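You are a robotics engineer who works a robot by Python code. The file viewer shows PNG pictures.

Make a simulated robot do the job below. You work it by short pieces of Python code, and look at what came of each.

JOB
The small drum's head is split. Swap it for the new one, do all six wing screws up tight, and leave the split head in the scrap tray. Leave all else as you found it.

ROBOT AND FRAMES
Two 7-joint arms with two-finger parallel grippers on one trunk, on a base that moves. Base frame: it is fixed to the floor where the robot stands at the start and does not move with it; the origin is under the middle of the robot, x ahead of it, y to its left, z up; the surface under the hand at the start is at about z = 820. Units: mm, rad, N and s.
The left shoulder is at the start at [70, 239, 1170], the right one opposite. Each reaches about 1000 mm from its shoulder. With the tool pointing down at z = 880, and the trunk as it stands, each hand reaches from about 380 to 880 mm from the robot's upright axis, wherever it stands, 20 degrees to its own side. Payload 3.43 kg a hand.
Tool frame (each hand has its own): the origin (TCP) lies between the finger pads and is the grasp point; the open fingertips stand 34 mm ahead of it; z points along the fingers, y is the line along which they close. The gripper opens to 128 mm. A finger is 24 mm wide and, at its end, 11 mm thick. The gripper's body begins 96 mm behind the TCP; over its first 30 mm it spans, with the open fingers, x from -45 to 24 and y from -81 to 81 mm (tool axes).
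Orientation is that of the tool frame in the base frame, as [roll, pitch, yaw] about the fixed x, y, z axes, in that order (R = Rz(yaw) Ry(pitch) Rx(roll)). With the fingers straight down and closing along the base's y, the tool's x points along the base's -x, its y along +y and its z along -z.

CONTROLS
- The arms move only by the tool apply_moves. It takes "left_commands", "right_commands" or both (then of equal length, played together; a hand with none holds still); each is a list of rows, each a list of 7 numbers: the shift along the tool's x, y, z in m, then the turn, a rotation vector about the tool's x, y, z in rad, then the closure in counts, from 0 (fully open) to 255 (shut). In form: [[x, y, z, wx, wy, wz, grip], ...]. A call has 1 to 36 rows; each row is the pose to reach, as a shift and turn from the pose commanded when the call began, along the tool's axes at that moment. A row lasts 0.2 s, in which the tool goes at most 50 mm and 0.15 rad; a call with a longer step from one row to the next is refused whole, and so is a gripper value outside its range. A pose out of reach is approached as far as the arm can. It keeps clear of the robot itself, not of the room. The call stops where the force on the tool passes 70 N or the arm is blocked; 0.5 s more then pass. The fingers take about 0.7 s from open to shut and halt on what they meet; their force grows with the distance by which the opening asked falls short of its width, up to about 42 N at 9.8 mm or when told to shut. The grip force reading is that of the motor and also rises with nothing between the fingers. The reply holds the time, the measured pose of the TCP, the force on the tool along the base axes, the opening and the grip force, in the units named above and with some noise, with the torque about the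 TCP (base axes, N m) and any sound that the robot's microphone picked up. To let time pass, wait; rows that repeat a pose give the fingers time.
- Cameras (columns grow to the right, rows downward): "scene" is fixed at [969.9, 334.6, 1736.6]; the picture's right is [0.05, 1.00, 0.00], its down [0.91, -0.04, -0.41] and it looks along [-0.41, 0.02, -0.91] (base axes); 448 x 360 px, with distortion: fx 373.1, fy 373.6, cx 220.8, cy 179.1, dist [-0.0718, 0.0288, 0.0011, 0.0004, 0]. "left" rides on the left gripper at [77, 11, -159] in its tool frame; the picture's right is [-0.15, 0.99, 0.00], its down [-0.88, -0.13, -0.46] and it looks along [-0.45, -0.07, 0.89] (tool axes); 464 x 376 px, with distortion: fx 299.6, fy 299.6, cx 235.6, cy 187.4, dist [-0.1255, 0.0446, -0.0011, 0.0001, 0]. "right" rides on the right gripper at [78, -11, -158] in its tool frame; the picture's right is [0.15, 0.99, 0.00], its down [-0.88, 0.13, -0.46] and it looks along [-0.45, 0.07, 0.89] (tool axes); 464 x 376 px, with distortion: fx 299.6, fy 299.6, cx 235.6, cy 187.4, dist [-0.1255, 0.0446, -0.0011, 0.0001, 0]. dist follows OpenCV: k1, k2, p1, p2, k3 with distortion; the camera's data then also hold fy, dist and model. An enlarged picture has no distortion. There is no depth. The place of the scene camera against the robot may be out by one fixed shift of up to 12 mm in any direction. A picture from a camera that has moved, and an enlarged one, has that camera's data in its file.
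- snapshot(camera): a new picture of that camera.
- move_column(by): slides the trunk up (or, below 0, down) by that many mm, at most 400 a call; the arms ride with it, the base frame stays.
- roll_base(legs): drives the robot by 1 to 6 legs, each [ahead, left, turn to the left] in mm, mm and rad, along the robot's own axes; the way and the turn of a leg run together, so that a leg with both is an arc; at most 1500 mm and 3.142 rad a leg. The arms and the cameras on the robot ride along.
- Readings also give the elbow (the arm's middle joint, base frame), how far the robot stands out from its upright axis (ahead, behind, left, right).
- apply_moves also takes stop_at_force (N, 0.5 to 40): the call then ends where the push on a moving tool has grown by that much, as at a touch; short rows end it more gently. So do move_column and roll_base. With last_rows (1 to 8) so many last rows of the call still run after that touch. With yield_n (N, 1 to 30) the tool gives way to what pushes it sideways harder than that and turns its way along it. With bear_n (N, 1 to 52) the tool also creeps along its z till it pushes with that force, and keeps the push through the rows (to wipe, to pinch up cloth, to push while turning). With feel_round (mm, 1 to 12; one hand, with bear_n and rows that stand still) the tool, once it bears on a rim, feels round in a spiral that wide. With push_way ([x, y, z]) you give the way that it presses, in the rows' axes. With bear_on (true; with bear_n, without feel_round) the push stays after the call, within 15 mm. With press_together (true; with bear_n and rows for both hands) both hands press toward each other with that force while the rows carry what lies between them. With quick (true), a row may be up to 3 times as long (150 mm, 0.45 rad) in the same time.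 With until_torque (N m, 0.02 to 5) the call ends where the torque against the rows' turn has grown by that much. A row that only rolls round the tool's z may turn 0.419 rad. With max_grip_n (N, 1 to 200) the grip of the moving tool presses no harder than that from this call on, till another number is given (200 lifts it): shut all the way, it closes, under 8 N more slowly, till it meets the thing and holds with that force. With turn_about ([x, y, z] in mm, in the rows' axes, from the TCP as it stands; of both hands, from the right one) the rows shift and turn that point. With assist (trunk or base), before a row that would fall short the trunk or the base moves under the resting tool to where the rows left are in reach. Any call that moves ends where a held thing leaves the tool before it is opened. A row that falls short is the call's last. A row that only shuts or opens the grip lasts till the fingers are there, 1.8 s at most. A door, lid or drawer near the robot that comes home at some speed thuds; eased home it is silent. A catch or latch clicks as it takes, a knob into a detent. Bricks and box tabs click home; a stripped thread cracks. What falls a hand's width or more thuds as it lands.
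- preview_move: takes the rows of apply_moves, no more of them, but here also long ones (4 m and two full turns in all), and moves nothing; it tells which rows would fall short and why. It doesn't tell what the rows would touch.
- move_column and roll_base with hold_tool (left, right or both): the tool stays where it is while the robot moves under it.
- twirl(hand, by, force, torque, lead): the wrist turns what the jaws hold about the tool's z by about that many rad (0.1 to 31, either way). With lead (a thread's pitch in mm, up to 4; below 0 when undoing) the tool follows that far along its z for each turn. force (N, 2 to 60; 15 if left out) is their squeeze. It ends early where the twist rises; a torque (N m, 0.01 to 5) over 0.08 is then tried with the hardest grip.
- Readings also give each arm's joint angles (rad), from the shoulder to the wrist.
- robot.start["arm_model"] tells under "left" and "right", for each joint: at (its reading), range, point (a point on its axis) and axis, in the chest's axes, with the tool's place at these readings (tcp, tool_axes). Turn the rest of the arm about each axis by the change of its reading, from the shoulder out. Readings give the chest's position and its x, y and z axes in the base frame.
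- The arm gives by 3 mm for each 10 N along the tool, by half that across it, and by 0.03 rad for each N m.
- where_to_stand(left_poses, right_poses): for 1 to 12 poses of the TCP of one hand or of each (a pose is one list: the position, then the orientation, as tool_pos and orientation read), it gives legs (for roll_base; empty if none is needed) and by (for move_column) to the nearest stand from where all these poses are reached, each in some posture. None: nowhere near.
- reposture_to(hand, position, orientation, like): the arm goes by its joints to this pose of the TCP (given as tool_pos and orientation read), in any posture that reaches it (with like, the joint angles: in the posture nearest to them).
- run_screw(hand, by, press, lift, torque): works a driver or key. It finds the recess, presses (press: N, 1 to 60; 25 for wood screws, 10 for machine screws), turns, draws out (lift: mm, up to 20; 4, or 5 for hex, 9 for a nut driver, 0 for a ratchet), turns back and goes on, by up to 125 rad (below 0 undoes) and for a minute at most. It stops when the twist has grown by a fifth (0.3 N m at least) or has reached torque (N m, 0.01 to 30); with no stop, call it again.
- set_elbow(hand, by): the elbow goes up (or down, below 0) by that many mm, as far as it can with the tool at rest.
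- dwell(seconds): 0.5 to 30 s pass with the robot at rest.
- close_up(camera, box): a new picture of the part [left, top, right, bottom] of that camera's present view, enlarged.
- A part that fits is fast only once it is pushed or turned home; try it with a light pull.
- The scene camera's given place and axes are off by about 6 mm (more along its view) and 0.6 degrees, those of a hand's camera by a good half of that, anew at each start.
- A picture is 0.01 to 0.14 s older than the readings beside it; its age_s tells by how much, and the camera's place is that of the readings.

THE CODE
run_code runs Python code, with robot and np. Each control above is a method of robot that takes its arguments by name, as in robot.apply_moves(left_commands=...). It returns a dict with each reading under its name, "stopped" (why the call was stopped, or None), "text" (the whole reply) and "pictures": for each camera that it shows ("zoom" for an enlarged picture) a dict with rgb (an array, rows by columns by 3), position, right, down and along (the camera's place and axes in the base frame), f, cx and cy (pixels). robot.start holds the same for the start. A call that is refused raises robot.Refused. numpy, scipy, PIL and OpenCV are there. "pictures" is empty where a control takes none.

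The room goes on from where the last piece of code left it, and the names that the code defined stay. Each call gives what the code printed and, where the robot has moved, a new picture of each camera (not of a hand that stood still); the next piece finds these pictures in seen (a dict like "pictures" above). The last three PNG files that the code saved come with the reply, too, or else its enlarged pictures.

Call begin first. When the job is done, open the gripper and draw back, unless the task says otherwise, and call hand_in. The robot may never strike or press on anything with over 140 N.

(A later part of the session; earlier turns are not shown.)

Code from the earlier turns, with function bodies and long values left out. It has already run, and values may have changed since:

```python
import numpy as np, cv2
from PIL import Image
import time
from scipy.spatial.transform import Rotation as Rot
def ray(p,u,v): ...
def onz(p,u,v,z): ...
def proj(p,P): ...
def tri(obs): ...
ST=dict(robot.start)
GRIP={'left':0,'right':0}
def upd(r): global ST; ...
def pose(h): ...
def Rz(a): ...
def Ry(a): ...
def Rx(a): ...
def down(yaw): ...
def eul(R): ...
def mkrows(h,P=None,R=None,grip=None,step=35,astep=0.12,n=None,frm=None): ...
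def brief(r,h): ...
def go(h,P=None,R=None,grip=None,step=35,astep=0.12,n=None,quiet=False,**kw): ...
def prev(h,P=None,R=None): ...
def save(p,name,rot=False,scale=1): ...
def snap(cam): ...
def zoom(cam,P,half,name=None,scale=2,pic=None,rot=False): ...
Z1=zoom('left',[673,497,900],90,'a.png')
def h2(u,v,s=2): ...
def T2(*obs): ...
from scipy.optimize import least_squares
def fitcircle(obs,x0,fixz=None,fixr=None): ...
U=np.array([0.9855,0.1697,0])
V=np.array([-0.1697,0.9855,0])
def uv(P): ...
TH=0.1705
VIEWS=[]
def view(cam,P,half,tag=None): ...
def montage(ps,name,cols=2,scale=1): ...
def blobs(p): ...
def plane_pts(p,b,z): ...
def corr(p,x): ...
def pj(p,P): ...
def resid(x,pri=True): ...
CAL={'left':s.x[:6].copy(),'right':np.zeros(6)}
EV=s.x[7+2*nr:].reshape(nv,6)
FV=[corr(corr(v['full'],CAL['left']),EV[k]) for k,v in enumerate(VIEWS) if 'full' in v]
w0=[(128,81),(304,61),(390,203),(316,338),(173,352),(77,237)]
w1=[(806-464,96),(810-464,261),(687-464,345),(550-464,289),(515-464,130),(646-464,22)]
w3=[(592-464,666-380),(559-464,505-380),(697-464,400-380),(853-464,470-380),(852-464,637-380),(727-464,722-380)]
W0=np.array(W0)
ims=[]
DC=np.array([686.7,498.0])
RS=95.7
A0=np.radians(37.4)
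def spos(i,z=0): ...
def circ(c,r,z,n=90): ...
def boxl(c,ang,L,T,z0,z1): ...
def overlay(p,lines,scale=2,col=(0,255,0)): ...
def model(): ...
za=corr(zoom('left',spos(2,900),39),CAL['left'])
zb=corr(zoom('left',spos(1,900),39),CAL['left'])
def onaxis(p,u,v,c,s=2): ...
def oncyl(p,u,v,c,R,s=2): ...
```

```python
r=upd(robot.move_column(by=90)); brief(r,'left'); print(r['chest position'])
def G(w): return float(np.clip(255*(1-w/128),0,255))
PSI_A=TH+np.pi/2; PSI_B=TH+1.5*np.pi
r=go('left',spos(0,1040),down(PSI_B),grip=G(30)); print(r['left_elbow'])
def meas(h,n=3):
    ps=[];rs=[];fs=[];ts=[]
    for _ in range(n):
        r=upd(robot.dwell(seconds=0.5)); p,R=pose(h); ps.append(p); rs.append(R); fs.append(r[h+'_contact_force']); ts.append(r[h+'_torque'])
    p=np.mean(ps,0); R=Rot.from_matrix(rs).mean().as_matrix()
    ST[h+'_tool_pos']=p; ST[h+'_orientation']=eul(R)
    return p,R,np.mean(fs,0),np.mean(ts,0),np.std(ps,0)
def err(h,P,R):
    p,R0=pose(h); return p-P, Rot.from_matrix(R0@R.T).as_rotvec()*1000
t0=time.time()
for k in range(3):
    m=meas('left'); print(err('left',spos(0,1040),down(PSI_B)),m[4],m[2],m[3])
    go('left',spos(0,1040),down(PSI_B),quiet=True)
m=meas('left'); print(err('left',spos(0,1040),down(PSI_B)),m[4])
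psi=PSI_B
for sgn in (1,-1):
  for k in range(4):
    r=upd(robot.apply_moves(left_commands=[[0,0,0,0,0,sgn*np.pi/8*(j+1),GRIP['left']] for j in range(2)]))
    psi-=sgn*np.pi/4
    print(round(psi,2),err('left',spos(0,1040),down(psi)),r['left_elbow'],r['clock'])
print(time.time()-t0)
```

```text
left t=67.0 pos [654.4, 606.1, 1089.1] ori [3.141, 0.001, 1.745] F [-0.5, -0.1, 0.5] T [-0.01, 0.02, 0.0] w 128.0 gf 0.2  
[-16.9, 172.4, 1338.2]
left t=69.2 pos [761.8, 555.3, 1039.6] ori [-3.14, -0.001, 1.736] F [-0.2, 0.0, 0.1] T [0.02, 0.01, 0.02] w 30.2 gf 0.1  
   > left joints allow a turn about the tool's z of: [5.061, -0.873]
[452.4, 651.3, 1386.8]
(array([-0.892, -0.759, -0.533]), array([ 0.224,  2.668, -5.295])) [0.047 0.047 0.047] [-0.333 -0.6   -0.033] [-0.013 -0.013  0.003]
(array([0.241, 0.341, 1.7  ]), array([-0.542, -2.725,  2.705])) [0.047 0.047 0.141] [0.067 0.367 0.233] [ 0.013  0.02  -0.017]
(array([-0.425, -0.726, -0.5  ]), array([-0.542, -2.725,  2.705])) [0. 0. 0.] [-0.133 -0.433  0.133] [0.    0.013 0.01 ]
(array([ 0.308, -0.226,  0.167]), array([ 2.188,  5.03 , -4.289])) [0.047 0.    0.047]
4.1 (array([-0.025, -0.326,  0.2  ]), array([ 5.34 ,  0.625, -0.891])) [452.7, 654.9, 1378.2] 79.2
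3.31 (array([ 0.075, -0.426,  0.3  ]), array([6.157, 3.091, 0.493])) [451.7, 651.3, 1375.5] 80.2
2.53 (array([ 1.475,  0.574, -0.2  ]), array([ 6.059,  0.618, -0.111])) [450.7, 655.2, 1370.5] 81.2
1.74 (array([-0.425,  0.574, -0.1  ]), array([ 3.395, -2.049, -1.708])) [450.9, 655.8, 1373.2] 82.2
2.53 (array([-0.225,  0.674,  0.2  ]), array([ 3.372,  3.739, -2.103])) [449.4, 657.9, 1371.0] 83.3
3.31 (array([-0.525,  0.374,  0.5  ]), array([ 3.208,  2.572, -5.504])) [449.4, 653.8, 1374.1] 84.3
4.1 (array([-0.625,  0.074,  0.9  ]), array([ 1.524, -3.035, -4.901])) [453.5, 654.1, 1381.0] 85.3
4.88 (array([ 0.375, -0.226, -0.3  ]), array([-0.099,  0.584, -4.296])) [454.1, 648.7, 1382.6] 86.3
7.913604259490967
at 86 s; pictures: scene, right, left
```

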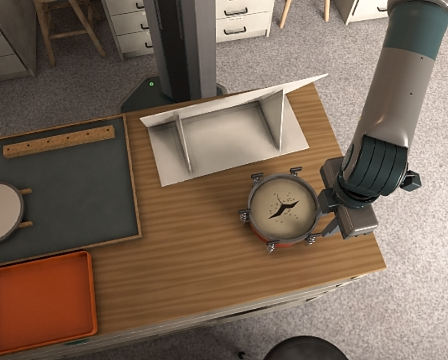

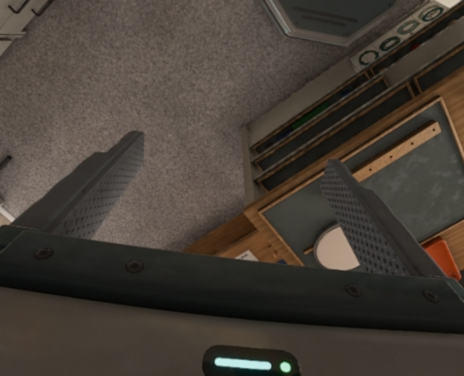

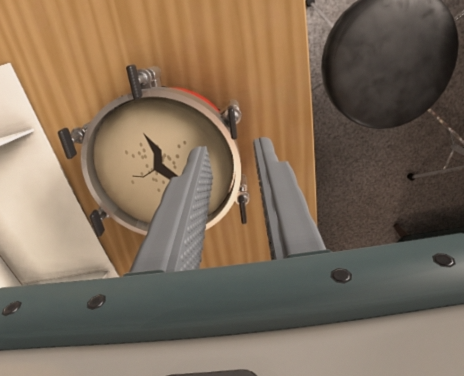

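```python
CMD={'left':(spos(0,1040)+[0,0,0],Rot.from_rotvec([0.003,0.001,-0.002]).as_matrix()@down(PSI_B)),'right':pose('right')}
def send(h,rows,quiet=False,**kw):
    r=upd(robot.apply_moves(**{h+'_commands':[[float(x) for x in row] for row in rows]},**kw))
    GRIP[h]=rows[-1][6]
    p0,R0=CMD[h]; l=np.array(rows[-1],float)
    exp=(p0+R0@l[:3]*1000,R0@Rot.from_rotvec(l[3:6]).as_matrix())
    special=r['stopped'] or any(k in kw for k in ('bear_n','yield_n')) or 'out of reach' in r['text']
    p,R=pose(h)
    if special or np.linalg.norm(p-exp[0])>6: CMD[h]=(p,R)
    else: CMD[h]=exp
    if not quiet or r['stopped'] or 'out of reach' in r['text']: brief(r,h)
    return r
def go(h,P=None,R=None,grip=None,step=35,astep=0.12,n=None,quiet=False,hold=0,**kw):
    rows=mkrows(h,P,R,grip,step,astep,n,frm=CMD[h]); rows+=[rows[-1]]*hold
    return send(h,rows,quiet,**kw)
def sync(h): CMD[h]=pose(h)
def grip(h,g,quiet=True,**kw):
    return send(h,[[0,0,0,0,0,0,g]],quiet,**kw)
def settle(h,P,R,tol=0.45,atol=0.005,nmax=4,gain=0.7,wz=1):
    P=np.array(P,float)
    for k in range(nmax):
        e,w=err(h,P,R); w=w/1000
        if np.linalg.norm(e*[1,1,wz])<tol and np.linalg.norm(w)<atol: break
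        p0,R0=CMD[h]
        go(h,p0-gain*e,Rot.from_rotvec(-gain*w).as_matrix()@R0,quiet=True,n=1)
    return err(h,P,R)
go('left',spos(0,975),down(PSI_B),grip=255)
print(settle('left',spos(0,975),down(PSI_B)))
zf=corr(zoom('left',spos(0,935),39,'a.png'),CAL['left'])
r=go('left',spos(0,953),down(PSI_B),step=1.0,stop_at_force=3)
print(meas('left',1))
r=go('left',spos(0,985),down(PSI_B))
```

```text
left t=87.4 pos [761.7, 555.6, 975.0] ori [-3.139, -0.002, 1.737] F [-0.1, -0.7, 1.0] T [0.0, 0.06, -0.02] w 0.2 gf 31.4  
   > left joints allow a turn about the tool's z of: [5.061, -0.873]
(array([-0.025, -1.026, -1.   ]), array([ 1.087, -0.413,  2.703]))
left t=93.6 pos [762.6, 555.5, 960.2] ori [3.141, -0.001, 1.746] F [-0.5, -0.4, 1.8] T [0.04, 0.05, 0.0] w 0.2 gf 31.3 STOP: stopped in row 18 (left hand): the force on the tool changed by as much as was asked; the commanded pose now lies on the row's line, as far along as the tool got
   > left joints allow a turn about the tool's z of: [5.061, -0.873]
   > stopped in row 18 (left hand): the force on the tool changed by as much as was asked; the commanded pose now lies on the row's line, as far along as the tool got
(array([764.3, 555.6, 961.3]), array([[-0.166,  0.986, -0.002],
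       [ 0.986,  0.166,  0.001],
       [ 0.001, -0.002, -1.   ]]), array([-0.6, -0.1,  0.7]), array([ 0.02, -0.01,  0.02]), array([0., 0., 0.]))
left t=95.7 pos [762.6, 556.1, 984.9] ori [-3.14, -0.001, 1.736] F [-0.3, 0.0, 0.0] T [0.01, -0.04, 0.01] w 0.2 gf 31.3  
   > left joints allow a turn about the tool's z of: [5.061, -0.873]
at 96 s; pictures: scene, left, a.png
```

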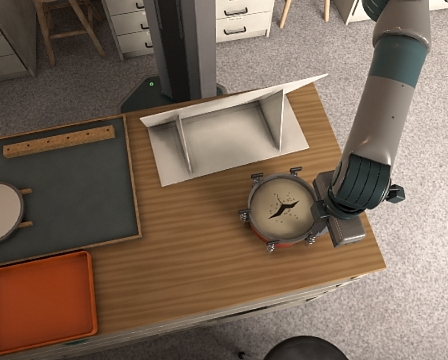

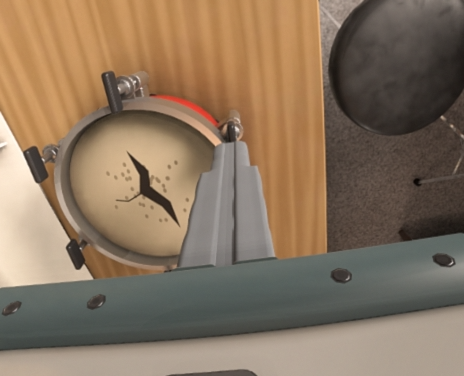

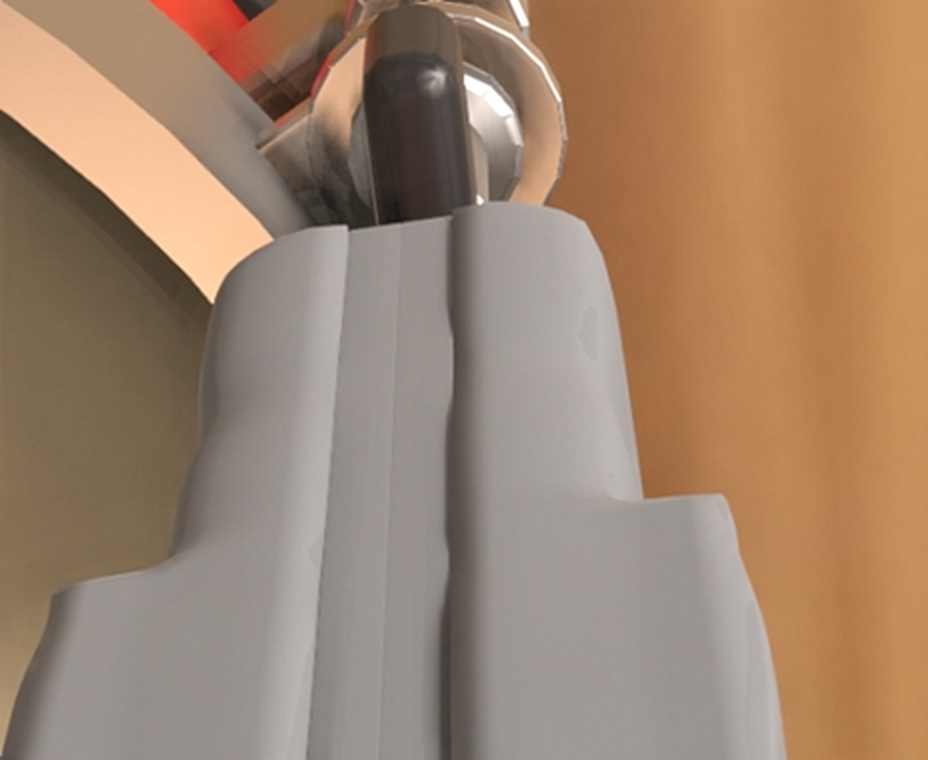

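```python
def turn(h,a,grip=None,dz=0,rate=0.39,quiet=True,**kw):
    # a: angle about base +z (CCW from above); dz: rise in mm
    n=max(1,int(np.ceil(abs(a)/rate))); g=GRIP[h] if grip is None else grip
    return send(h,[[0,0,-dz/1000*(j+1)/n,0,0,-a*(j+1)/n,g] for j in range(n)],quiet,**kw)
def yaw(h):
    R=pose(h)[1]; return np.arctan2(-R[0,1],R[1,1])
turn('left',-np.pi,grip=G(30))
go('left',spos(0,948),down(PSI_A),step=10)
print(settle('left',spos(0,948),down(PSI_A)))
zf=corr(zoom('left',spos(0,920),39,'a.png'),CAL['left'])
r=grip('left',255,quiet=False)
print(meas('left',2))
SC0=zoom('scene',[686,498,900],60)
for k in range(6):
    r=turn('left',0.06); print(round(yaw('left'),3),r['left_tool_pos'],r['left_contact_force'],r['left_torque'],r['left_grip_width'],r['stopped'])
SC1=zoom('scene',[686,498,900],60)
montage([SC0,SC1],'b.png',scale=1.5)
```

```text
left t=99.5 pos [763.8, 557.7, 947.7] ori [3.135, 0.0, -1.406] F [0.1, 0.1, -1.5] T [0.04, -0.01, -0.02] w 30.0 gf 0.1  
   > left joints allow a turn about the tool's z of: [1.92, -4.014]
(array([-0.425, -0.026,  1.5  ]), array([-2.239,  1.234, -3.705]))
left t=102.6 pos [762.4, 556.2, 949.4] ori [3.14, 0.0, -1.406] F [1.8, -0.5, 1.2] T [0.0, -0.04, -0.05] w 4.7 gf 42.0  
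   > left joints allow a turn about the tool's z of: [1.92, -4.014]
(array([762.4, 556.2, 949.4]), array([[ 0.164, -0.986, -0.002],
       [-0.986, -0.164, -0.   ],
       [ 0.   ,  0.002, -1.   ]]), array([ 1.5 , -0.25,  1.65]), array([ 0.035, -0.06 , -0.09 ]), array([0., 0., 0.]))
1.788 [762.4, 556.2, 949.5] [0.9, 0.3, 0.3] [0.01, -0.02, -0.32] 4.7 None
1.85 [762.3, 556.5, 949.5] [0.5, 3.5, -0.1] [-0.01, -0.08, -0.27] 4.7 None
1.907 [762.4, 556.5, 949.5] [0.6, 0.5, 0.3] [-0.01, -0.01, -0.23] 4.7 None
1.974 [762.4, 556.5, 949.5] [0.5, 2.7, 1.2] [0.04, -0.01, -0.18] 4.7 None
2.031 [762.5, 556.5, 949.5] [0.5, 3.1, 1.1] [-0.03, -0.03, -0.14] 4.7 None
2.096 [762.6, 556.6, 949.5] [0.1, 1.6, 1.7] [0.02, -0.05, -0.11] 4.7 None
at 108 s; pictures: scene, left, a.png, b.png
```

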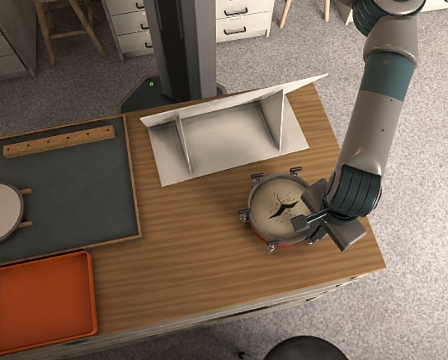

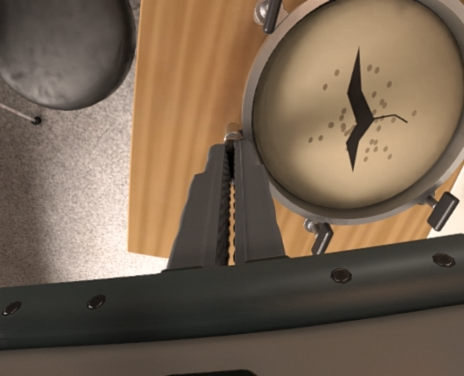

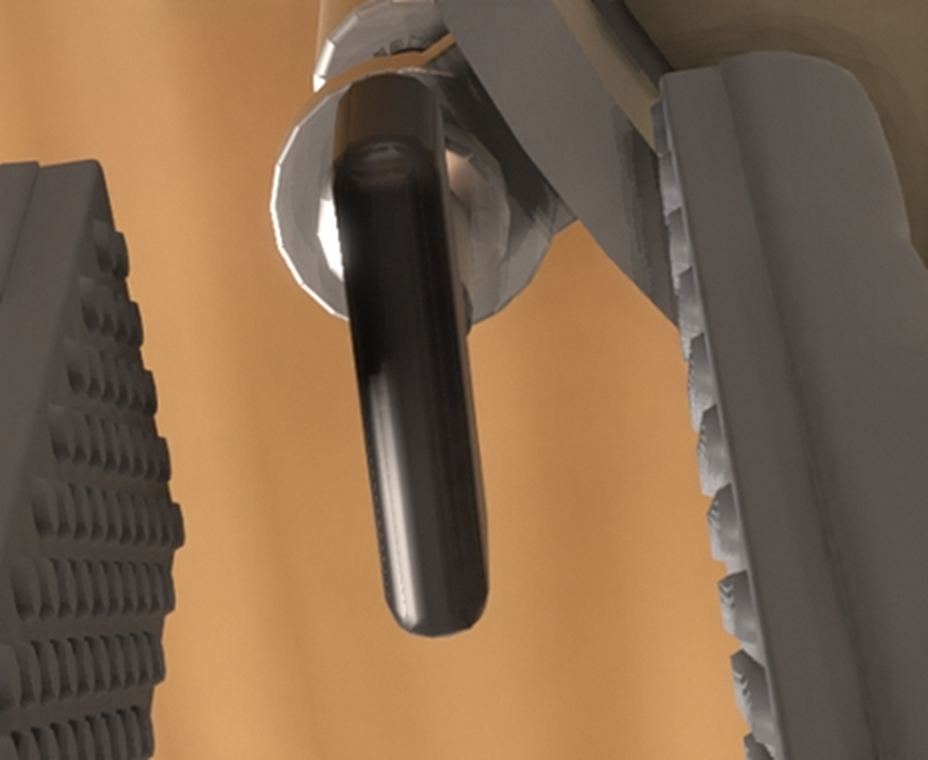

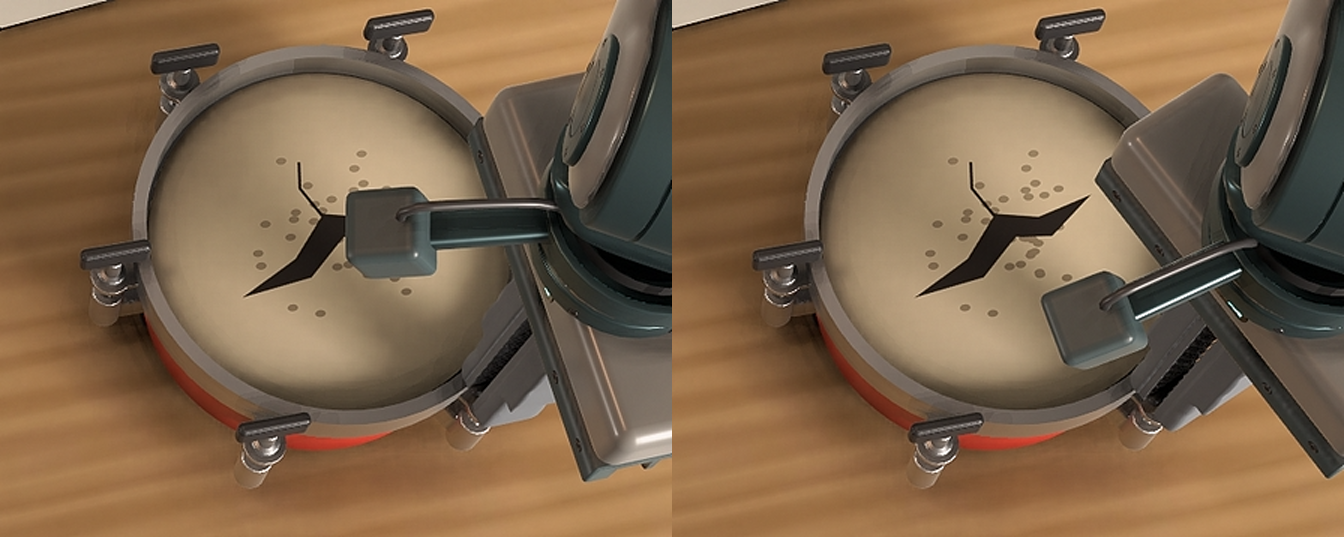

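```python
def st(r,h='left'):
    print('  t%.0f yaw %.3f'%(r['clock'],yaw(h)%(2*np.pi)),r[h+'_tool_pos'],'F',r[h+'_contact_force'],'T',r[h+'_torque'],'w',r[h+'_grip_width'],'elb',r[h+'_elbow'][2],(r['stopped'] or '')[:60], [l for l in r['text'].split('\n') if 'sound' in l or 'hear' in l])
r=turn('left',np.pi-0.36,dz=0.4); st(r)
def restroke(i,z,psi=None,w=44):
    psi=PSI_A if psi is None else psi
    grip('left',G(w))
    p0,R0=CMD['left']; cur=np.arctan2(-R0[0,1],R0[1,1])%(2*np.pi)
    a=psi-cur; n=max(1,int(np.ceil(abs(a)/0.39)))
    r=turn('left',a)
    go('left',spos(i,z),down(psi),quiet=True,n=1)
    e=settle('left',spos(i,z),down(psi),tol=0.8,atol=0.008,nmax=2)
    return e
print(restroke(0,948.5))
r=grip('left',255); st(r)
r=turn('left',np.pi,dz=0.5); st(r)
print(meas('left',1)[2:4])
def pulltest(h='left',d=4,f=2.0):
    p0,R0=CMD[h]; z0=pose(h)[0][2]
    r=send(h,[[0,0,-0.0005*(j+1),0,0,0,GRIP[h]] for j in range(int(d/0.5))],True,stop_at_force=f)
    st(r); return r
r=pulltest()
zf=corr(zoom('scene',spos(0,890),38,'a.png'),np.zeros(6))
```

```text
t110 yaw 4.883 [763.2, 557.4, 949.2] F [0.2, 3.7, 1.6] T [0.01, -0.03, -0.02] w 4.7 elb 1271.9  []
(array([-0.425,  0.574, -0.2  ]), array([-0.439,  2.555, -0.704]))
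  t116 yaw 1.741 [761.8, 555.4, 946.2] F [0.9, 1.9, -0.3] T [0.03, -0.08, 0.0] w 4.6 elb 1278.5  []
  t119 yaw 4.885 [761.8, 555.5, 946.6] F [-0.6, -0.4, -0.9] T [0.01, -0.02, 0.01] w 4.6 elb 1275.8  []
(array([0. , 0.2, 0.4]), array([ 0.01, -0.02,  0.02]))
left t=120.6 pos [761.7, 555.7, 946.6] ori [3.14, 0.001, 1.743] F [0.0, -0.4, 0.3] T [0.02, -0.04, 0.01] w 4.6 gf 41.8 STOP: stopped in row 4 (left hand): the force on the tool changed by as much as was asked; the commanded pose now lies on the row's line, as far along as the tool got
   > left joints allow a turn about the tool's z of: [5.061, -0.873]
   > stopped in row 4 (left hand): the force on the tool changed by as much as was asked; the commanded pose now lies on the row's line, as far along as the tool got
  t121 yaw 4.885 [761.7, 555.7, 946.6] F [0.0, -0.4, 0.3] T [0.02, -0.04, 0.01] w 4.6 elb 1275.8 stopped in row 4 (left hand): the force on the tool changed  []
at 121 s; pictures: scene, left, a.png
```

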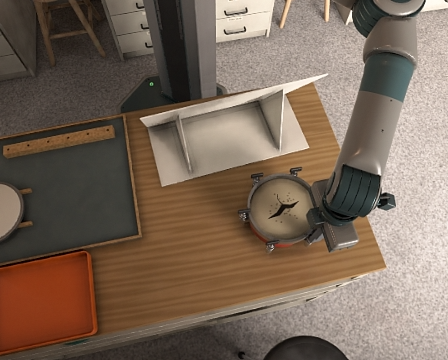

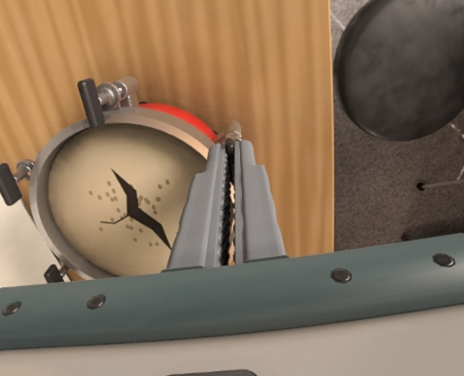

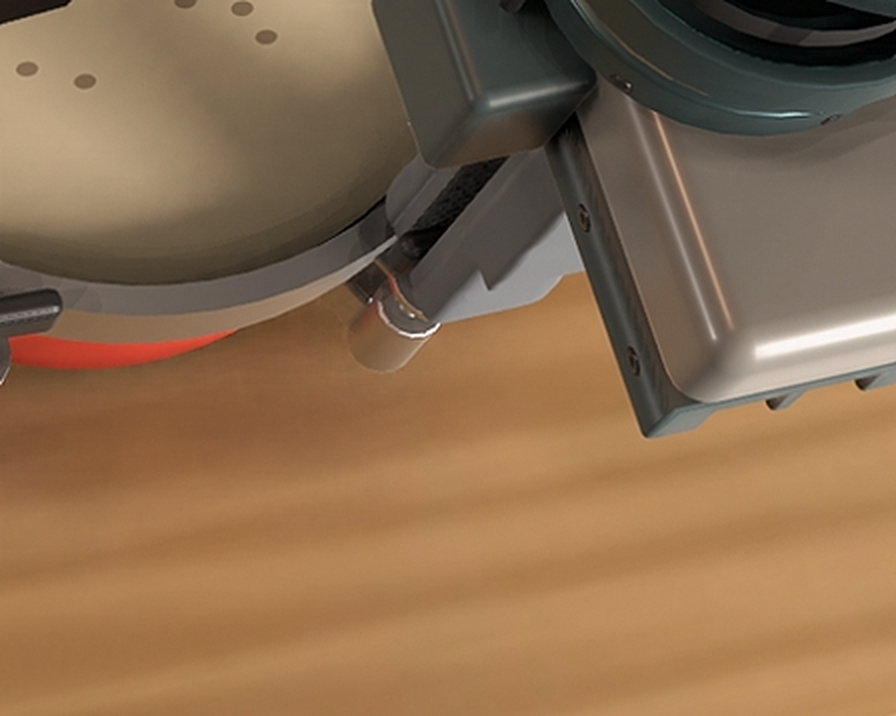

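```python
def pulltest(h='left',d=4,f=2.0):
    r=upd(robot.apply_moves(**{h+'_commands':[[0,0,-0.0005*(j+1),0,0,0,float(GRIP[h])] for j in range(int(d/0.5))]},stop_at_force=f))
    p0,R0=CMD[h]
    if r['stopped']: CMD[h]=pose(h)
    else: CMD[h]=(p0-R0[:,2]*d,R0)
    return r
NS={0:2}
def undo_stroke(i,z):
    e=restroke(i,z)
    r=grip('left',255); p1=np.array(r['left_tool_pos'])
    r=turn('left',np.pi,dz=0.5); NS[i]=NS.get(i,0)+1
    print('stroke',NS[i],end=''); st(r)
    r=pulltest()
    if not r['stopped']: print('FREE?',end=''); st(r)
    return not r['stopped']
for k in range(6):
    free=undo_stroke(0,949.5+0.3*k)
    if free: break
if not free:
    grip('left',G(44))
    turn('left',-np.pi/2)
    zf=corr(zoom('left',spos(0,905),39,'a.png'),CAL['left'])
```

```text
stroke 3  t129 yaw 4.888 [763.4, 556.1, 949.4] F [1.9, 2.1, -1.0] T [0.02, -0.09, -0.03] w 4.8 elb 1274.8  []
stroke 4  t138 yaw 4.878 [762.3, 555.7, 950.3] F [1.7, 0.2, 0.3] T [0.03, -0.06, -0.04] w 4.7 elb 1281.5  []
stroke 5  t147 yaw 4.886 [763.5, 557.2, 951.5] F [0.9, 2.5, 1.9] T [-0.08, -0.03, -0.03] w 4.8 elb 1286.4  []
stroke 6  t157 yaw 4.878 [762.4, 557.1, 951.5] F [0.3, 0.0, -2.2] T [0.04, -0.03, -0.03] w 4.7 elb 1290.4  []
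stroke 7  t167 yaw 4.877 [762.3, 558.4, 950.8] F [-0.1, 2.9, 1.3] T [-0.01, -0.03, -0.01] w 4.8 elb 1291.7  []
stroke 8  t176 yaw 4.880 [761.5, 555.2, 952.1] F [1.5, 1.5, -0.3] T [0.09, -0.11, 0.03] w 4.3 elb 1296.5  []
FREE?  t178 yaw 4.880 [762.6, 555.0, 956.1] F [0.6, 0.5, -0.5] T [0.03, -0.03, 0.01] w 4.3 elb 1295.9  []
at 178 s; pictures: scene, left
```

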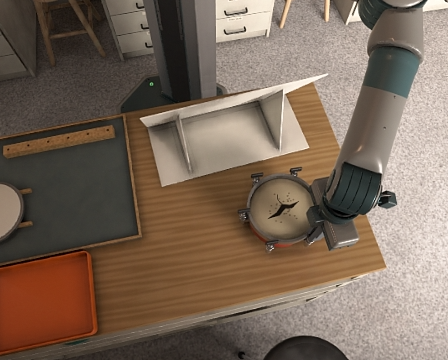

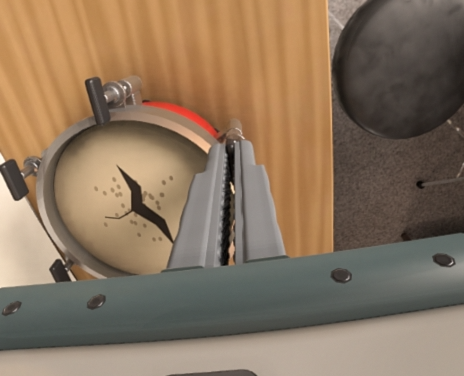

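```python
p0,R0=CMD['left']
r=go('left',spos(0,1005),down(PSI_B),step=4,stop_at_force=4)
zs=zoom('scene',spos(0,930),38,'a.png')
zf=corr(zoom('left',pose('left')[0]-[0,0,50],39,'b.png'),CAL['left'])
```

```text
left t=181.3 pos [762.1, 553.2, 1005.8] ori [-3.141, 0.0, 1.743] F [0.4, -0.2, 0.3] T [-0.01, 0.0, -0.03] w 4.3 gf 42.3  
   > left joints allow a turn about the tool's z of: [5.061, -0.873]
at 181 s; pictures: scene, left, a.png, b.png
```

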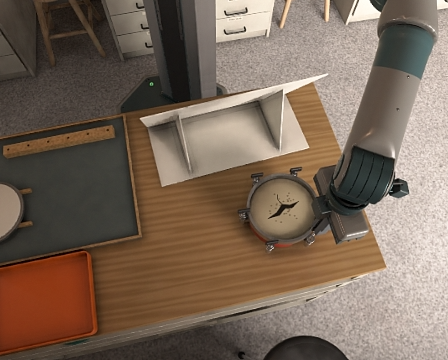

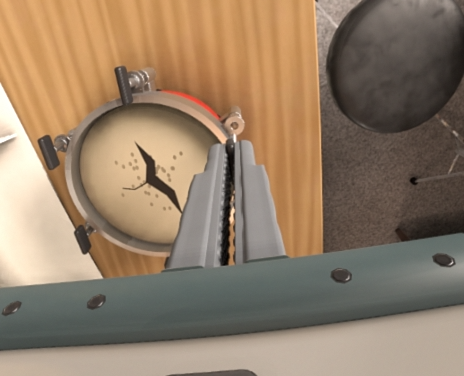

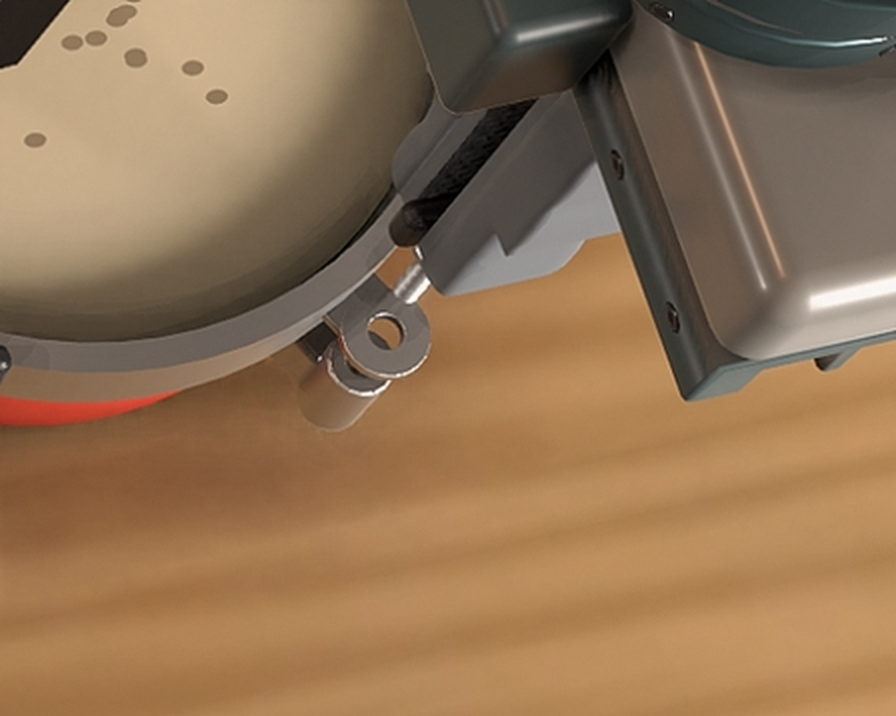

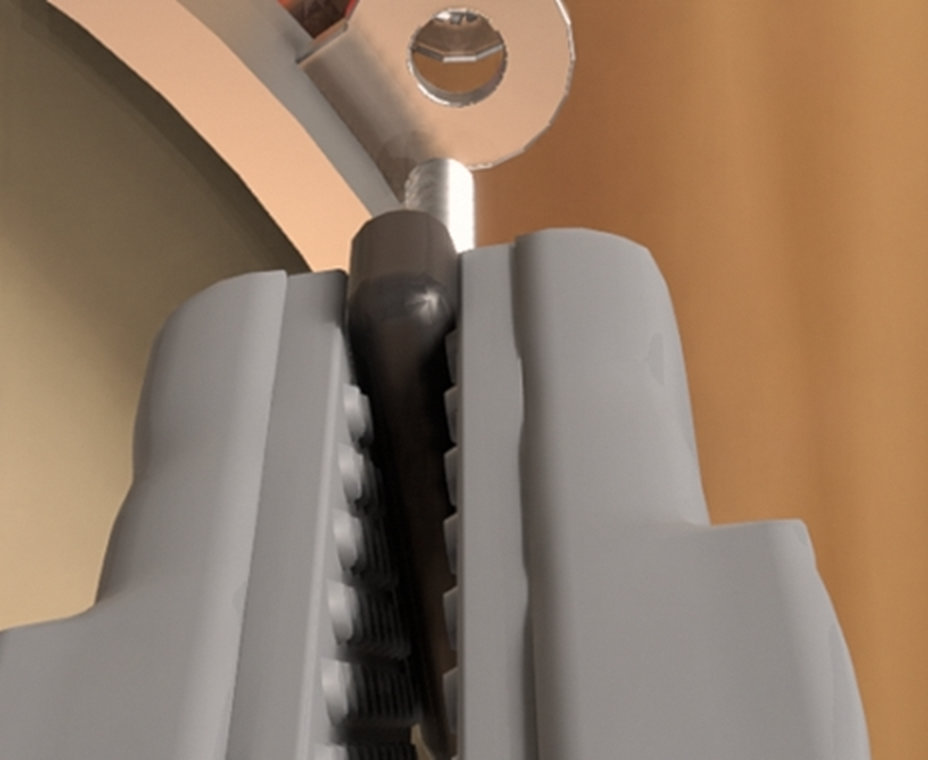

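```python
def W(u,v,z): return u*U+v*V+np.array([0,0,z])
# calibrate scene camera shift from the ear hole, and triangulate the tip
ear=spos(0,895.5); o,r_=ray(zs,*h2(386,331)); d=(ear-o)-((ear-o)@r_)*r_; print('scene shift',d)
zs2=dict(zs); zs2['position']=zs['position']+d
P,e=T2((zs2,403,293),(zf,440,190)); p,R=pose('left'); print(P,e,R.T@(P-p))
def segdist(a,b,c,d_):
    t=np.linspace(0,1,40)[:,None]; A=a+(b-a)*t; B=c+(d_-c)*t
    return np.min(np.linalg.norm(A[:,None]-B[None],axis=2))
CARD=(np.array([530,188,1094.]),np.array([438,592,1094.]))
def cardclear(h):
    p,R=pose(h); w=p-R[:,2]*236; e=np.array(ST[h+'_elbow']); c=np.array(ST['chest position']); ax=np.array(ST['chest axes'])
    hd=ST['robot x, y, heading'][2]; s=c+Rz(hd)@np.array([66,239 if h=='left' else -239,0])
    return [round(segdist(a,b,*CARD)) for a,b in ((s,e),(e,w),(w,p))]
go('left',spos(0,1210),down(PSI_B),quiet=True)
turn('left',-np.pi); print(cardclear('left'))
r=go('left',W(480,-100,1210),down(PSI_A),step=45); print(r['left_elbow'],r['left_joint angles'],cardclear('left'))
r=go('left',W(440,-134,1040),down(PSI_A)); print(r['left_elbow'],r['left_joint angles'],cardclear('left'))
HOLES=[W(420.6,-25.2-54.45*k,850) for k in range(6)]
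K1=corr(view('left',HOLES[2],150),CAL['left'])
Image.fromarray(overlay(K1,[circ(h,4,850) for h in HOLES])).save('a.png')
```

```text
scene shift [13.759  2.572 -2.955]
[762.686 552.907 924.143] [0.29, 0.29] [-0.389  0.576 81.657]
[306, 325, 329]
left t=189.2 pos [490.8, -21.4, 1210.3] ori [-3.139, 0.001, -1.396] F [-0.4, -0.5, 0.5] T [-0.02, 0.03, -0.01] w 4.3 gf 41.6  
   > left joints allow a turn about the tool's z of: [3.491, -2.443]
[570.4, 305.4, 1511.8] [-1.058, 2.557, 1.211, 1.998, -1.208, 1.351, 0.52] [352, 387, 243]
left t=190.9 pos [485.8, -26.1, 1181.8] ori [-3.14, -0.003, -1.395] F [-0.9, -0.3, 0.4] T [-0.01, -0.02, 0.0] w 4.3 gf 40.8  
   > left hand out of reach, approached as far as the arm can: row 2 (row 2: joint 1, 2 at its end (1 is at the shoulder); short by 30.0 mm and 0.0 rad)
   > left joints allow a turn about the tool's z of: [3.491, -2.443]
[583.3, 297.6, 1480.5] [-1.154, 2.553, 1.258, 2.018, -1.29, 1.36, 0.571] [336, 359, 236]
at 191 s; pictures: scene, left, a.png
```

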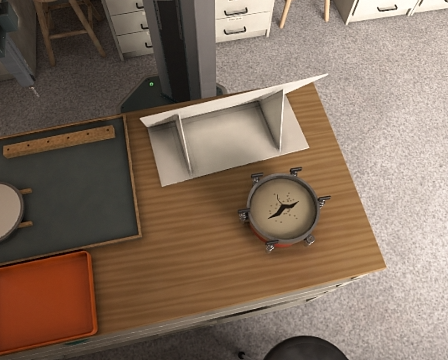

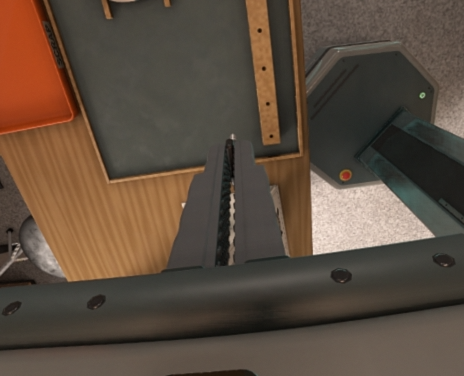

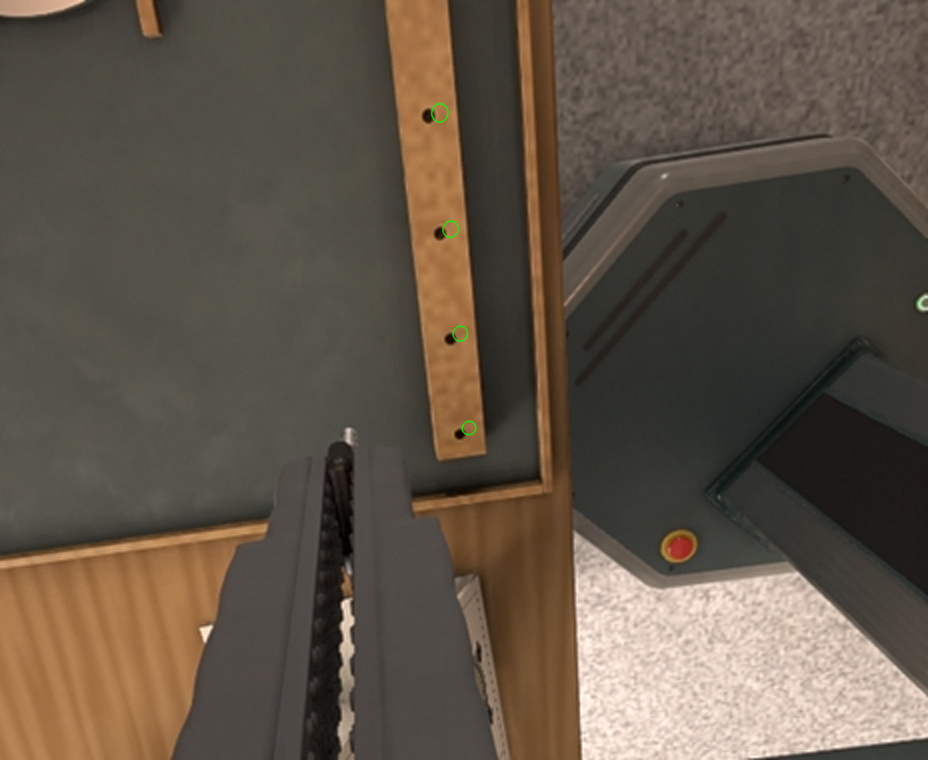

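```python
r=upd(robot.set_elbow(hand='left',by=-140)); brief(r,'left'); print(r['left_elbow'],r['left_joint angles'],cardclear('left'))
sync('left')
for k in (0,2,5): prev('left',HOLES[k]+[0,0,55],down(PSI_A))
```

```text
left t=191.9 pos [486.1, -26.0, 1181.6] ori [-3.14, -0.003, -1.395] F [-0.7, 0.6, 1.0] T [0.0, -0.01, -0.02] w 4.3 gf 41.3  
   > left hand out of reach, approached as far as the arm can: row 1
[583.3, 297.6, 1480.5] [-1.154, 2.553, 1.258, 2.018, -1.29, 1.36, 0.571] [336, 358, 235]
left hand would fall short: row 2, 3, 4, 5, 6 (row 2: joint 1, 2 at its end (1 is at the shoulder); short by 37.0 mm and 0.0 rad; another posture of the arm reaches the last pose; with assist the robot looks for a place from which the rows are in reach)
left hand would fall short: row 1, 2, 3, 4, 5, 6 (row 1: joint 1, 2 at its end (1 is at the shoulder); short by 36.0 mm and 0.0 rad; another posture of the arm reaches the last pose; with assist the robot looks for a place from which the rows are in reach)
left hand would fall short: row 1, 2, 3, 4, 5, 6, 7 (row 1: joint 1, 2 at its end (1 is at the shoulder); short by 45.0 mm and 0.0 rad; another posture of the arm reaches the last pose; with assist the robot looks for a place from which the rows are in reach)
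at 192 s; pictures: scene
```

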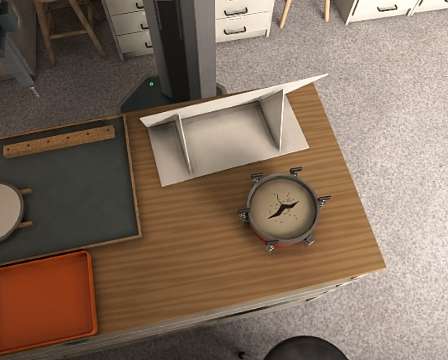

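```python
AM=robot.start['arm_model']
def fk(h,q):
    m=AM[h]; Rr=np.eye(3); t=np.zeros(3); pts=[]
    for j in range(7):
        a=np.array(m['axis'][j]); a=a/np.linalg.norm(a); p=np.array(m['point'][j])
        pts.append(Rr@p+t)
        Rj=Rot.from_rotvec(a*(q[j]-m['at'][j])).as_matrix()
        t=Rr@(p-Rj@p)+t; Rr=Rr@Rj
    return Rr@np.array(m['tcp'])+t, Rr@np.array(m['tool_axes']).T, np.array(pts)
def ik(h,P,R,stand,q0,ez=None):
    x,y,hd,zc=stand; Rb=Rz(hd); c=np.array([x,y,zc]); Pl=Rb.T@(P-c); Rl=Rb.T@R
    rg=np.array(AM[h]['range'])
    def f(q):
        p,Rr,pts=fk(h,q)
        return np.r_[p-Pl,300*Rot.from_matrix(Rr@Rl.T).as_rotvec(),0.02*(pts[3][2]+zc-ez) if ez else 0,0.05*(q-q0)]
    s=least_squares(f,np.clip(q0,rg[:,0]+.01,rg[:,1]-.01),bounds=(rg[:,0],rg[:,1]))
    return s.x, np.linalg.norm(s.fun[:6]), Rb@fk(h,s.x)[2][3]+c
p,R,pts=fk('left',ST['left_joint angles']); print(Rz(-0.623)@p+ST['chest position'],pose('left')[0])
QA=np.array([1.8,0.8,-1.4,1.7,-1.3,1.6,0.0])
for hd,u,v in [(-0.18,15,150),(-0.28,15,140),(-0.28,15,100),(-0.38,15,130)]:
    b=W(u,v,0); stand=(b[0],b[1],hd,1330)
    print('stand',stand)
    for nm,P,psi in [('s%d'%i,spos(i,950),TH+np.pi) for i in (0,2,3,5)]+[('r%d'%k,HOLES[k]+[0,0,55],PSI_A) for k in (0,5)]:
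        q,e,el=ik('left',P,down(psi),stand,QA,1350); print('  ',nm,q,round(e,1),np.round(uv(el)))
```

```text
[ 481.661  -25.952 1184.283] [ 486.1  -26.  1181.6]
stand (np.float64(-10.672499999999998), np.float64(150.37050000000002), -0.18, 1330)
   s0 [ 1.7    0.755 -2.442  0.989 -0.987  1.009  0.367] 0.0 [ 561.  499. 1350.]
   s2 [ 1.763  1.15  -2.251  1.744 -1.574  1.062  0.918] 0.0 [ 476.  639. 1350.]
   s3 [ 1.711  0.982 -2.19   1.777 -1.592  1.064  1.126] 0.0 [ 521.  581. 1350.]
   s5 [ 1.686  0.643 -2.382  1.033 -1.045  1.014  0.546] 0.0 [ 576.  452. 1350.]
   r0 [ 1.659  0.054 -2.24   1.929 -1.736  0.917  0.679] 0.0 [ 561.  200. 1350.]
   r5 [ 1.195 -0.401 -1.591  0.899 -1.92   1.447  0.104] 4.6 [ 425.   43. 1191.]
stand (np.float64(-8.975499999999998), np.float64(140.5155), -0.28, 1330)
   s0 [ 1.726  0.951 -2.397  1.089 -1.109  1.019  0.415] 0.0 [ 565.  511. 1350.]
   s2 [ 1.889  1.318 -2.382  1.796 -1.603  1.065  0.904] 0.0 [ 473.  636. 1350.]
   s3 [ 1.764  1.153 -2.25   1.845 -1.63   1.068  1.13 ] 0.0 [ 522.  582. 1350.]
   s5 [ 1.702  0.843 -2.33   1.148 -1.171  1.025  0.607] 0.0 [ 583.  466. 1350.]
   r0 [ 1.661  0.177 -2.265  2.028 -1.816  0.925  0.78 ] 0.0 [ 584.  185. 1350.]
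   r5 [ 1.608 -0.401 -2.306  1.063 -1.108  0.953  0.18 ] 0.0 [ 443.  -14. 1324.]
stand (np.float64(-2.1874999999999982), np.float64(101.09550000000002), -0.28, 1330)
   s0 [ 1.737  0.986 -2.44   1.048 -1.063  1.016  0.322] 0.0 [ 558.  485. 1350.]
   s2 [ 1.989  1.377 -2.487  1.763 -1.585  1.063  0.803] 0.0 [ 453.  614. 1350.]
   s3 [ 1.805  1.229 -2.295  1.838 -1.626  1.067  1.045] 0.0 [ 501.  568. 1350.]
   s5 [ 1.712  0.899 -2.346  1.142 -1.165  1.024  0.542] 0.0 [ 575.  449. 1350.]
   r0 [ 1.664  0.253 -2.295  2.124 -1.899  0.932  0.825] 0.0 [ 594.  177. 1350.]
   r5 [ 1.673 -0.335 -2.336  1.261 -1.148  0.862  0.278] 0.0 [ 465.  -35. 1350.]
stand (np.float64(-7.278499999999999), np.float64(130.6605), -0.38, 1330)
   s0 [ 1.778  1.132 -2.413  1.162 -1.183  1.026  0.431] 0.0 [ 566.  514. 1350.]
   s2 [ 2.126  1.525 -2.566  1.835 -1.665  1.143  0.868] 0.0 [ 459.  637. 1328.]
   s3 [ 1.896  1.324 -2.391  1.902 -1.661  1.071  1.118] 0.0 [ 519.  580. 1350.]
   s5 [ 1.736  1.029 -2.327  1.239 -1.251  1.032  0.637] 0.0 [ 587.  473. 1350.]
   r0 [ 1.665  0.298 -2.3    2.125 -1.899  0.932  0.881] 0.0 [ 605.  167. 1350.]
   r5 [ 1.672 -0.284 -2.358  1.235 -1.114  0.859  0.284] 0.0 [ 467.  -36. 1350.]
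at 192 s; pictures: none, as the robot has not moved
```

```python
def rob2w(a,l,z):
    x,y,hd=ST['robot x, y, heading']; q=Rz(hd)@np.array([a,l,0]); return np.array([x+q[0],y+q[1],z])
sync('left'); sync('right')
r=go('left',[520,-26,1320],down(PSI_A))
r=go('right',rob2w(260,-520,1300),down(-0.623))
def leg_to(x,y,hd):
    x0,y0,h0=ST['robot x, y, heading']; d=Rz(h0).T@np.array([x-x0,y-y0,0]); return [[float(d[0]),float(d[1]),0.],[0.,0.,float(hd-h0)]]
print(pose('left')[0])
if pose('left')[0][2]>1280:
    r=upd(robot.roll_base(legs=leg_to(-10,137,-0.26))); sync('left'); sync('right'); print(r['text'])
```

```text
left t=193.5 pos [519.5, -25.5, 1318.9] ori [3.139, -0.002, -1.405] F [-0.2, -0.6, 0.5] T [0.01, -0.02, 0.0] w 4.3 gf 42.0  
   > left joints allow a turn about the tool's z of: [3.316, -2.618]
right t=197.2 pos [-31.0, -367.4, 1306.1] ori [3.138, -0.004, 2.522] F [0.5, 0.7, -0.9] T [-0.02, -0.01, 0.05] w 128.0 gf 0.0  
   > right hand out of reach, approached as far as the arm can: row 6 (row 6: joint 1, 6 at its end (1 is at the shoulder); short by 22.0 mm and 0.0 rad)
   > right joints allow a turn about the tool's z of: [5.236, -0.698]
[ 519.   -25.4 1319.3]
clock: 199.8
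left_tool_pos: [566.0, 143.5, 1320.6]
left_orientation: [-3.141, 0.0, -1.043]
left_contact_force: [-0.3, 0.4, 0.5]
left_torque: [0.01, -0.01, 0.01]
left_grip_width: 4.3
left_gripper_force: 41.7
left_joint angles: [-0.977, 2.557, 1.337, 1.792, -1.075, 1.571, 0.365]
left_elbow: [480.3, 472.0, 1539.3]
right_tool_pos: [171.0, -372.6, 1305.6]
right_orientation: [3.138, -0.002, 2.884]
right_contact_force: [0.0, -0.4, 0.4]
right_torque: [0.02, 0.0, 0.04]
right_grip_width: 128.0
right_gripper_force: 0.1
right_joint angles: [2.84, 1.513, -2.129, 2.33, -0.998, 2.018, -2.213]
right_elbow: [-80.0, -532.8, 1384.6]
trunk travel left (down, up): [-818.0, 122.0]
robot x, y, heading: [-7.1, 137.5, -0.262]
stands out: [621.0, 299.0, 525.0, 741.0]
chest position: [-4.5, 135.3, 1337.6]
chest axes: [[0.9666, -0.2563, -0.0027], [0.2563, 0.9666, 0.0005], [0.0025, -0.0011, 1.0]]
at 200 s; pictures: scene, right, left
```

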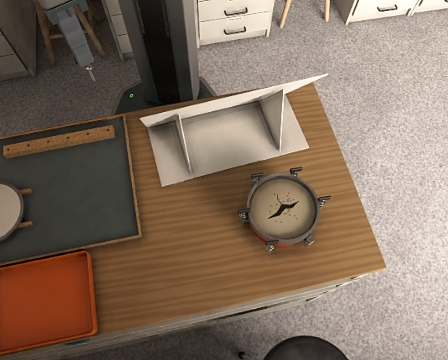

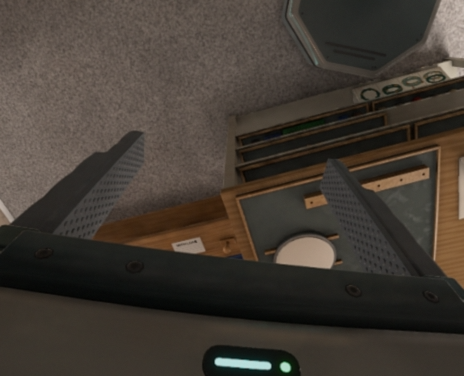

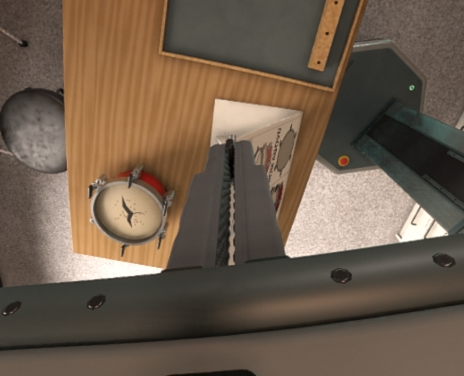

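```python
def stand(): 
    x,y,hd=ST['robot x, y, heading']; return (x,y,hd,ST['chest position'][2])
Pt=np.array([600,60,1330.])
q,e,el=ik('left',Pt,down(PSI_A),stand(),QA,1420); print(q,e,el)
try:
    r=upd(robot.reposture_to(hand='left',position=Pt.tolist(),orientation=eul(down(PSI_A)),like=q.tolist())); sync('left'); print(r['text'])
except robot.Refused as ex: print('refused',ex)
```

```text
[ 1.737  0.351 -1.198  1.506 -1.425  2.005  0.079] 1.123546572187737e-05 [ 540.394  359.125 1420.022]
refused it found no way there; nothing moved
at 200 s; pictures: scene
```

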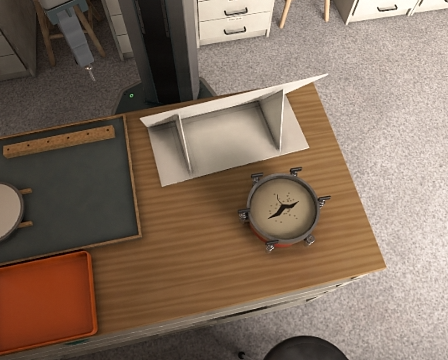

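```python
Pt=rob2w(420,560,1310)
prev('left',Pt,down(PSI_A+0.6))
r=go('left',Pt,down(PSI_A+0.6),step=45); print(r['left_elbow'],r['left_joint angles'],cardclear('left'))
r=upd(robot.set_elbow(hand='left',by=-200)); brief(r,'left'); print(r['left_elbow'],r['left_joint angles'],cardclear('left'))
sync('left')
```

```text
every row is in reach
left t=202.8 pos [544.5, 568.7, 1307.9] ori [3.137, -0.004, -0.8] F [-0.1, 0.1, -0.1] T [0.01, 0.0, 0.0] w 4.3 gf 42.0  
   > left joints allow a turn about the tool's z of: [2.793, -3.142]
[285.4, 738.0, 1401.8] [-0.565, 1.71, 1.047, 1.847, -1.306, 1.986, -0.105] [353, 368, 236]
left t=204.0 pos [544.1, 568.4, 1308.4] ori [3.137, -0.004, -0.8] F [0.1, 0.9, -0.4] T [-0.05, 0.0, -0.03] w 4.3 gf 41.7  
   > left hand out of reach, approached as far as the arm can: row 1
[288.7, 740.2, 1396.3] [-0.653, 1.702, 1.148, 1.848, -1.312, 2.002, -0.099] [348, 364, 236]
at 204 s; pictures: scene, left
```

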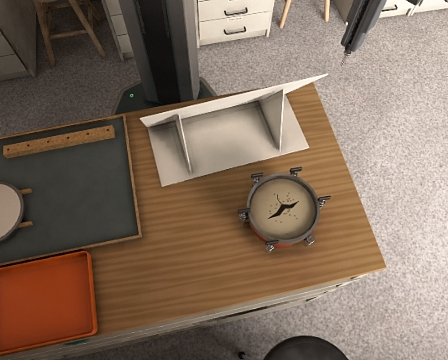

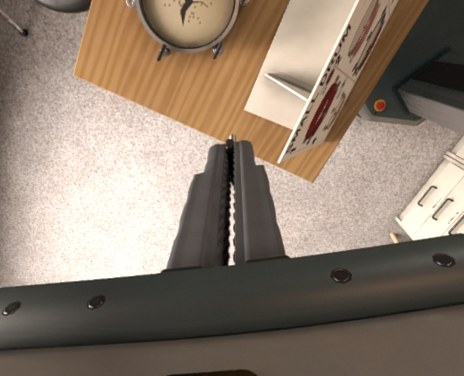

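```python
Pt=rob2w(440,540,1310)
for ez in (1400,1430,1370):
    q,e,el=ik('left',Pt,down(PSI_A+0.6),stand(),QA,ez); print(q,e,el)
    try:
        r=upd(robot.reposture_to(hand='left',position=Pt.tolist(),orientation=eul(down(PSI_A+0.6)),like=q.tolist())); sync('left'); print(r['text']); break
    except robot.Refused as ex: print('refused',ex)
```

```text
[ 2.244  1.386 -1.762  1.823 -1.319  1.995 -0.058] 2.4923287567874232e-05 [ 312.991  727.009 1399.927]
refused it found no way there; nothing moved
[ 2.63   1.35  -2.227  1.823 -1.27   1.894 -0.089] 5.464872152058791e-05 [ 298.144  728.015 1429.893]
refused it found no way there; nothing moved
[ 2.191  1.387 -1.7    1.823 -1.325  2.007 -0.055] 0.014436239746955983 [ 314.802  726.651 1396.471]
refused it found no way there; nothing moved
at 204 s; pictures: scene
```

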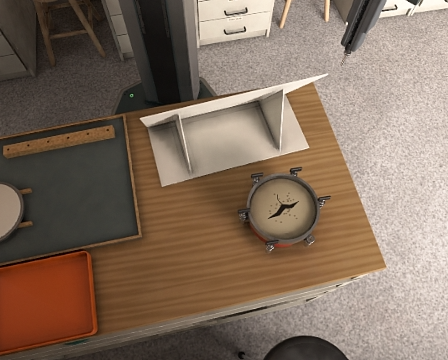

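```python
def pathdev(h,q0,q1):
    ps=[fk(h,q0+(q1-q0)*t) for t in np.linspace(0,1,21)]
    P=np.array([p[0] for p in ps]); L=P[0]+(P[-1]-P[0])*np.linspace(0,1,21)[:,None]
    return np.linalg.norm(P-L,axis=1).max(), P[:,2].min()-min(P[0,2],P[-1,2]), max(np.arccos(np.clip(-p[1][2,2],-1,1)) for p in ps)
q0=np.array(ST['left_joint angles'])
print(pathdev('left',q0,np.array([2.244,1.386,-1.762,1.823,-1.319,1.995,-0.058])))
r=upd(robot.move_column(by=110,hold_tool='left')); brief(r,'left'); print(r['left_elbow'],r['left_joint angles'],r['chest position'],cardclear('left'))
r=upd(robot.set_elbow(hand='left',by=float(ST['chest position'][2]-ST['left_elbow'][2]))); brief(r,'left'); print(r['left_elbow'],r['left_joint angles'],cardclear('left'))
sync('left');sync('right')
```

```text
(np.float64(59.38041286122515), np.float64(-45.48935039271164), np.float64(0.13979277749630967))
left t=206.6 pos [544.3, 568.7, 1308.3] ori [3.137, -0.004, -0.8] F [-0.3, -0.2, -0.2] T [-0.02, -0.03, -0.05] w 4.3 gf 42.1  
[270.2, 752.4, 1460.8] [-0.805, 1.599, 1.073, 1.963, -1.445, 1.805, -0.11] [-5.9, 134.7, 1444.7] [421, 414, 236]
left t=207.2 pos [543.4, 567.2, 1308.1] ori [3.137, -0.004, -0.8] F [0.0, 0.2, 0.2] T [0.02, 0.04, 0.01] w 4.3 gf 42.1  
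[267.1, 750.9, 1458.7] [-0.805, 1.597, 1.073, 1.965, -1.445, 1.805, -0.108] [421, 412, 235]
at 207 s; pictures: scene, right
```

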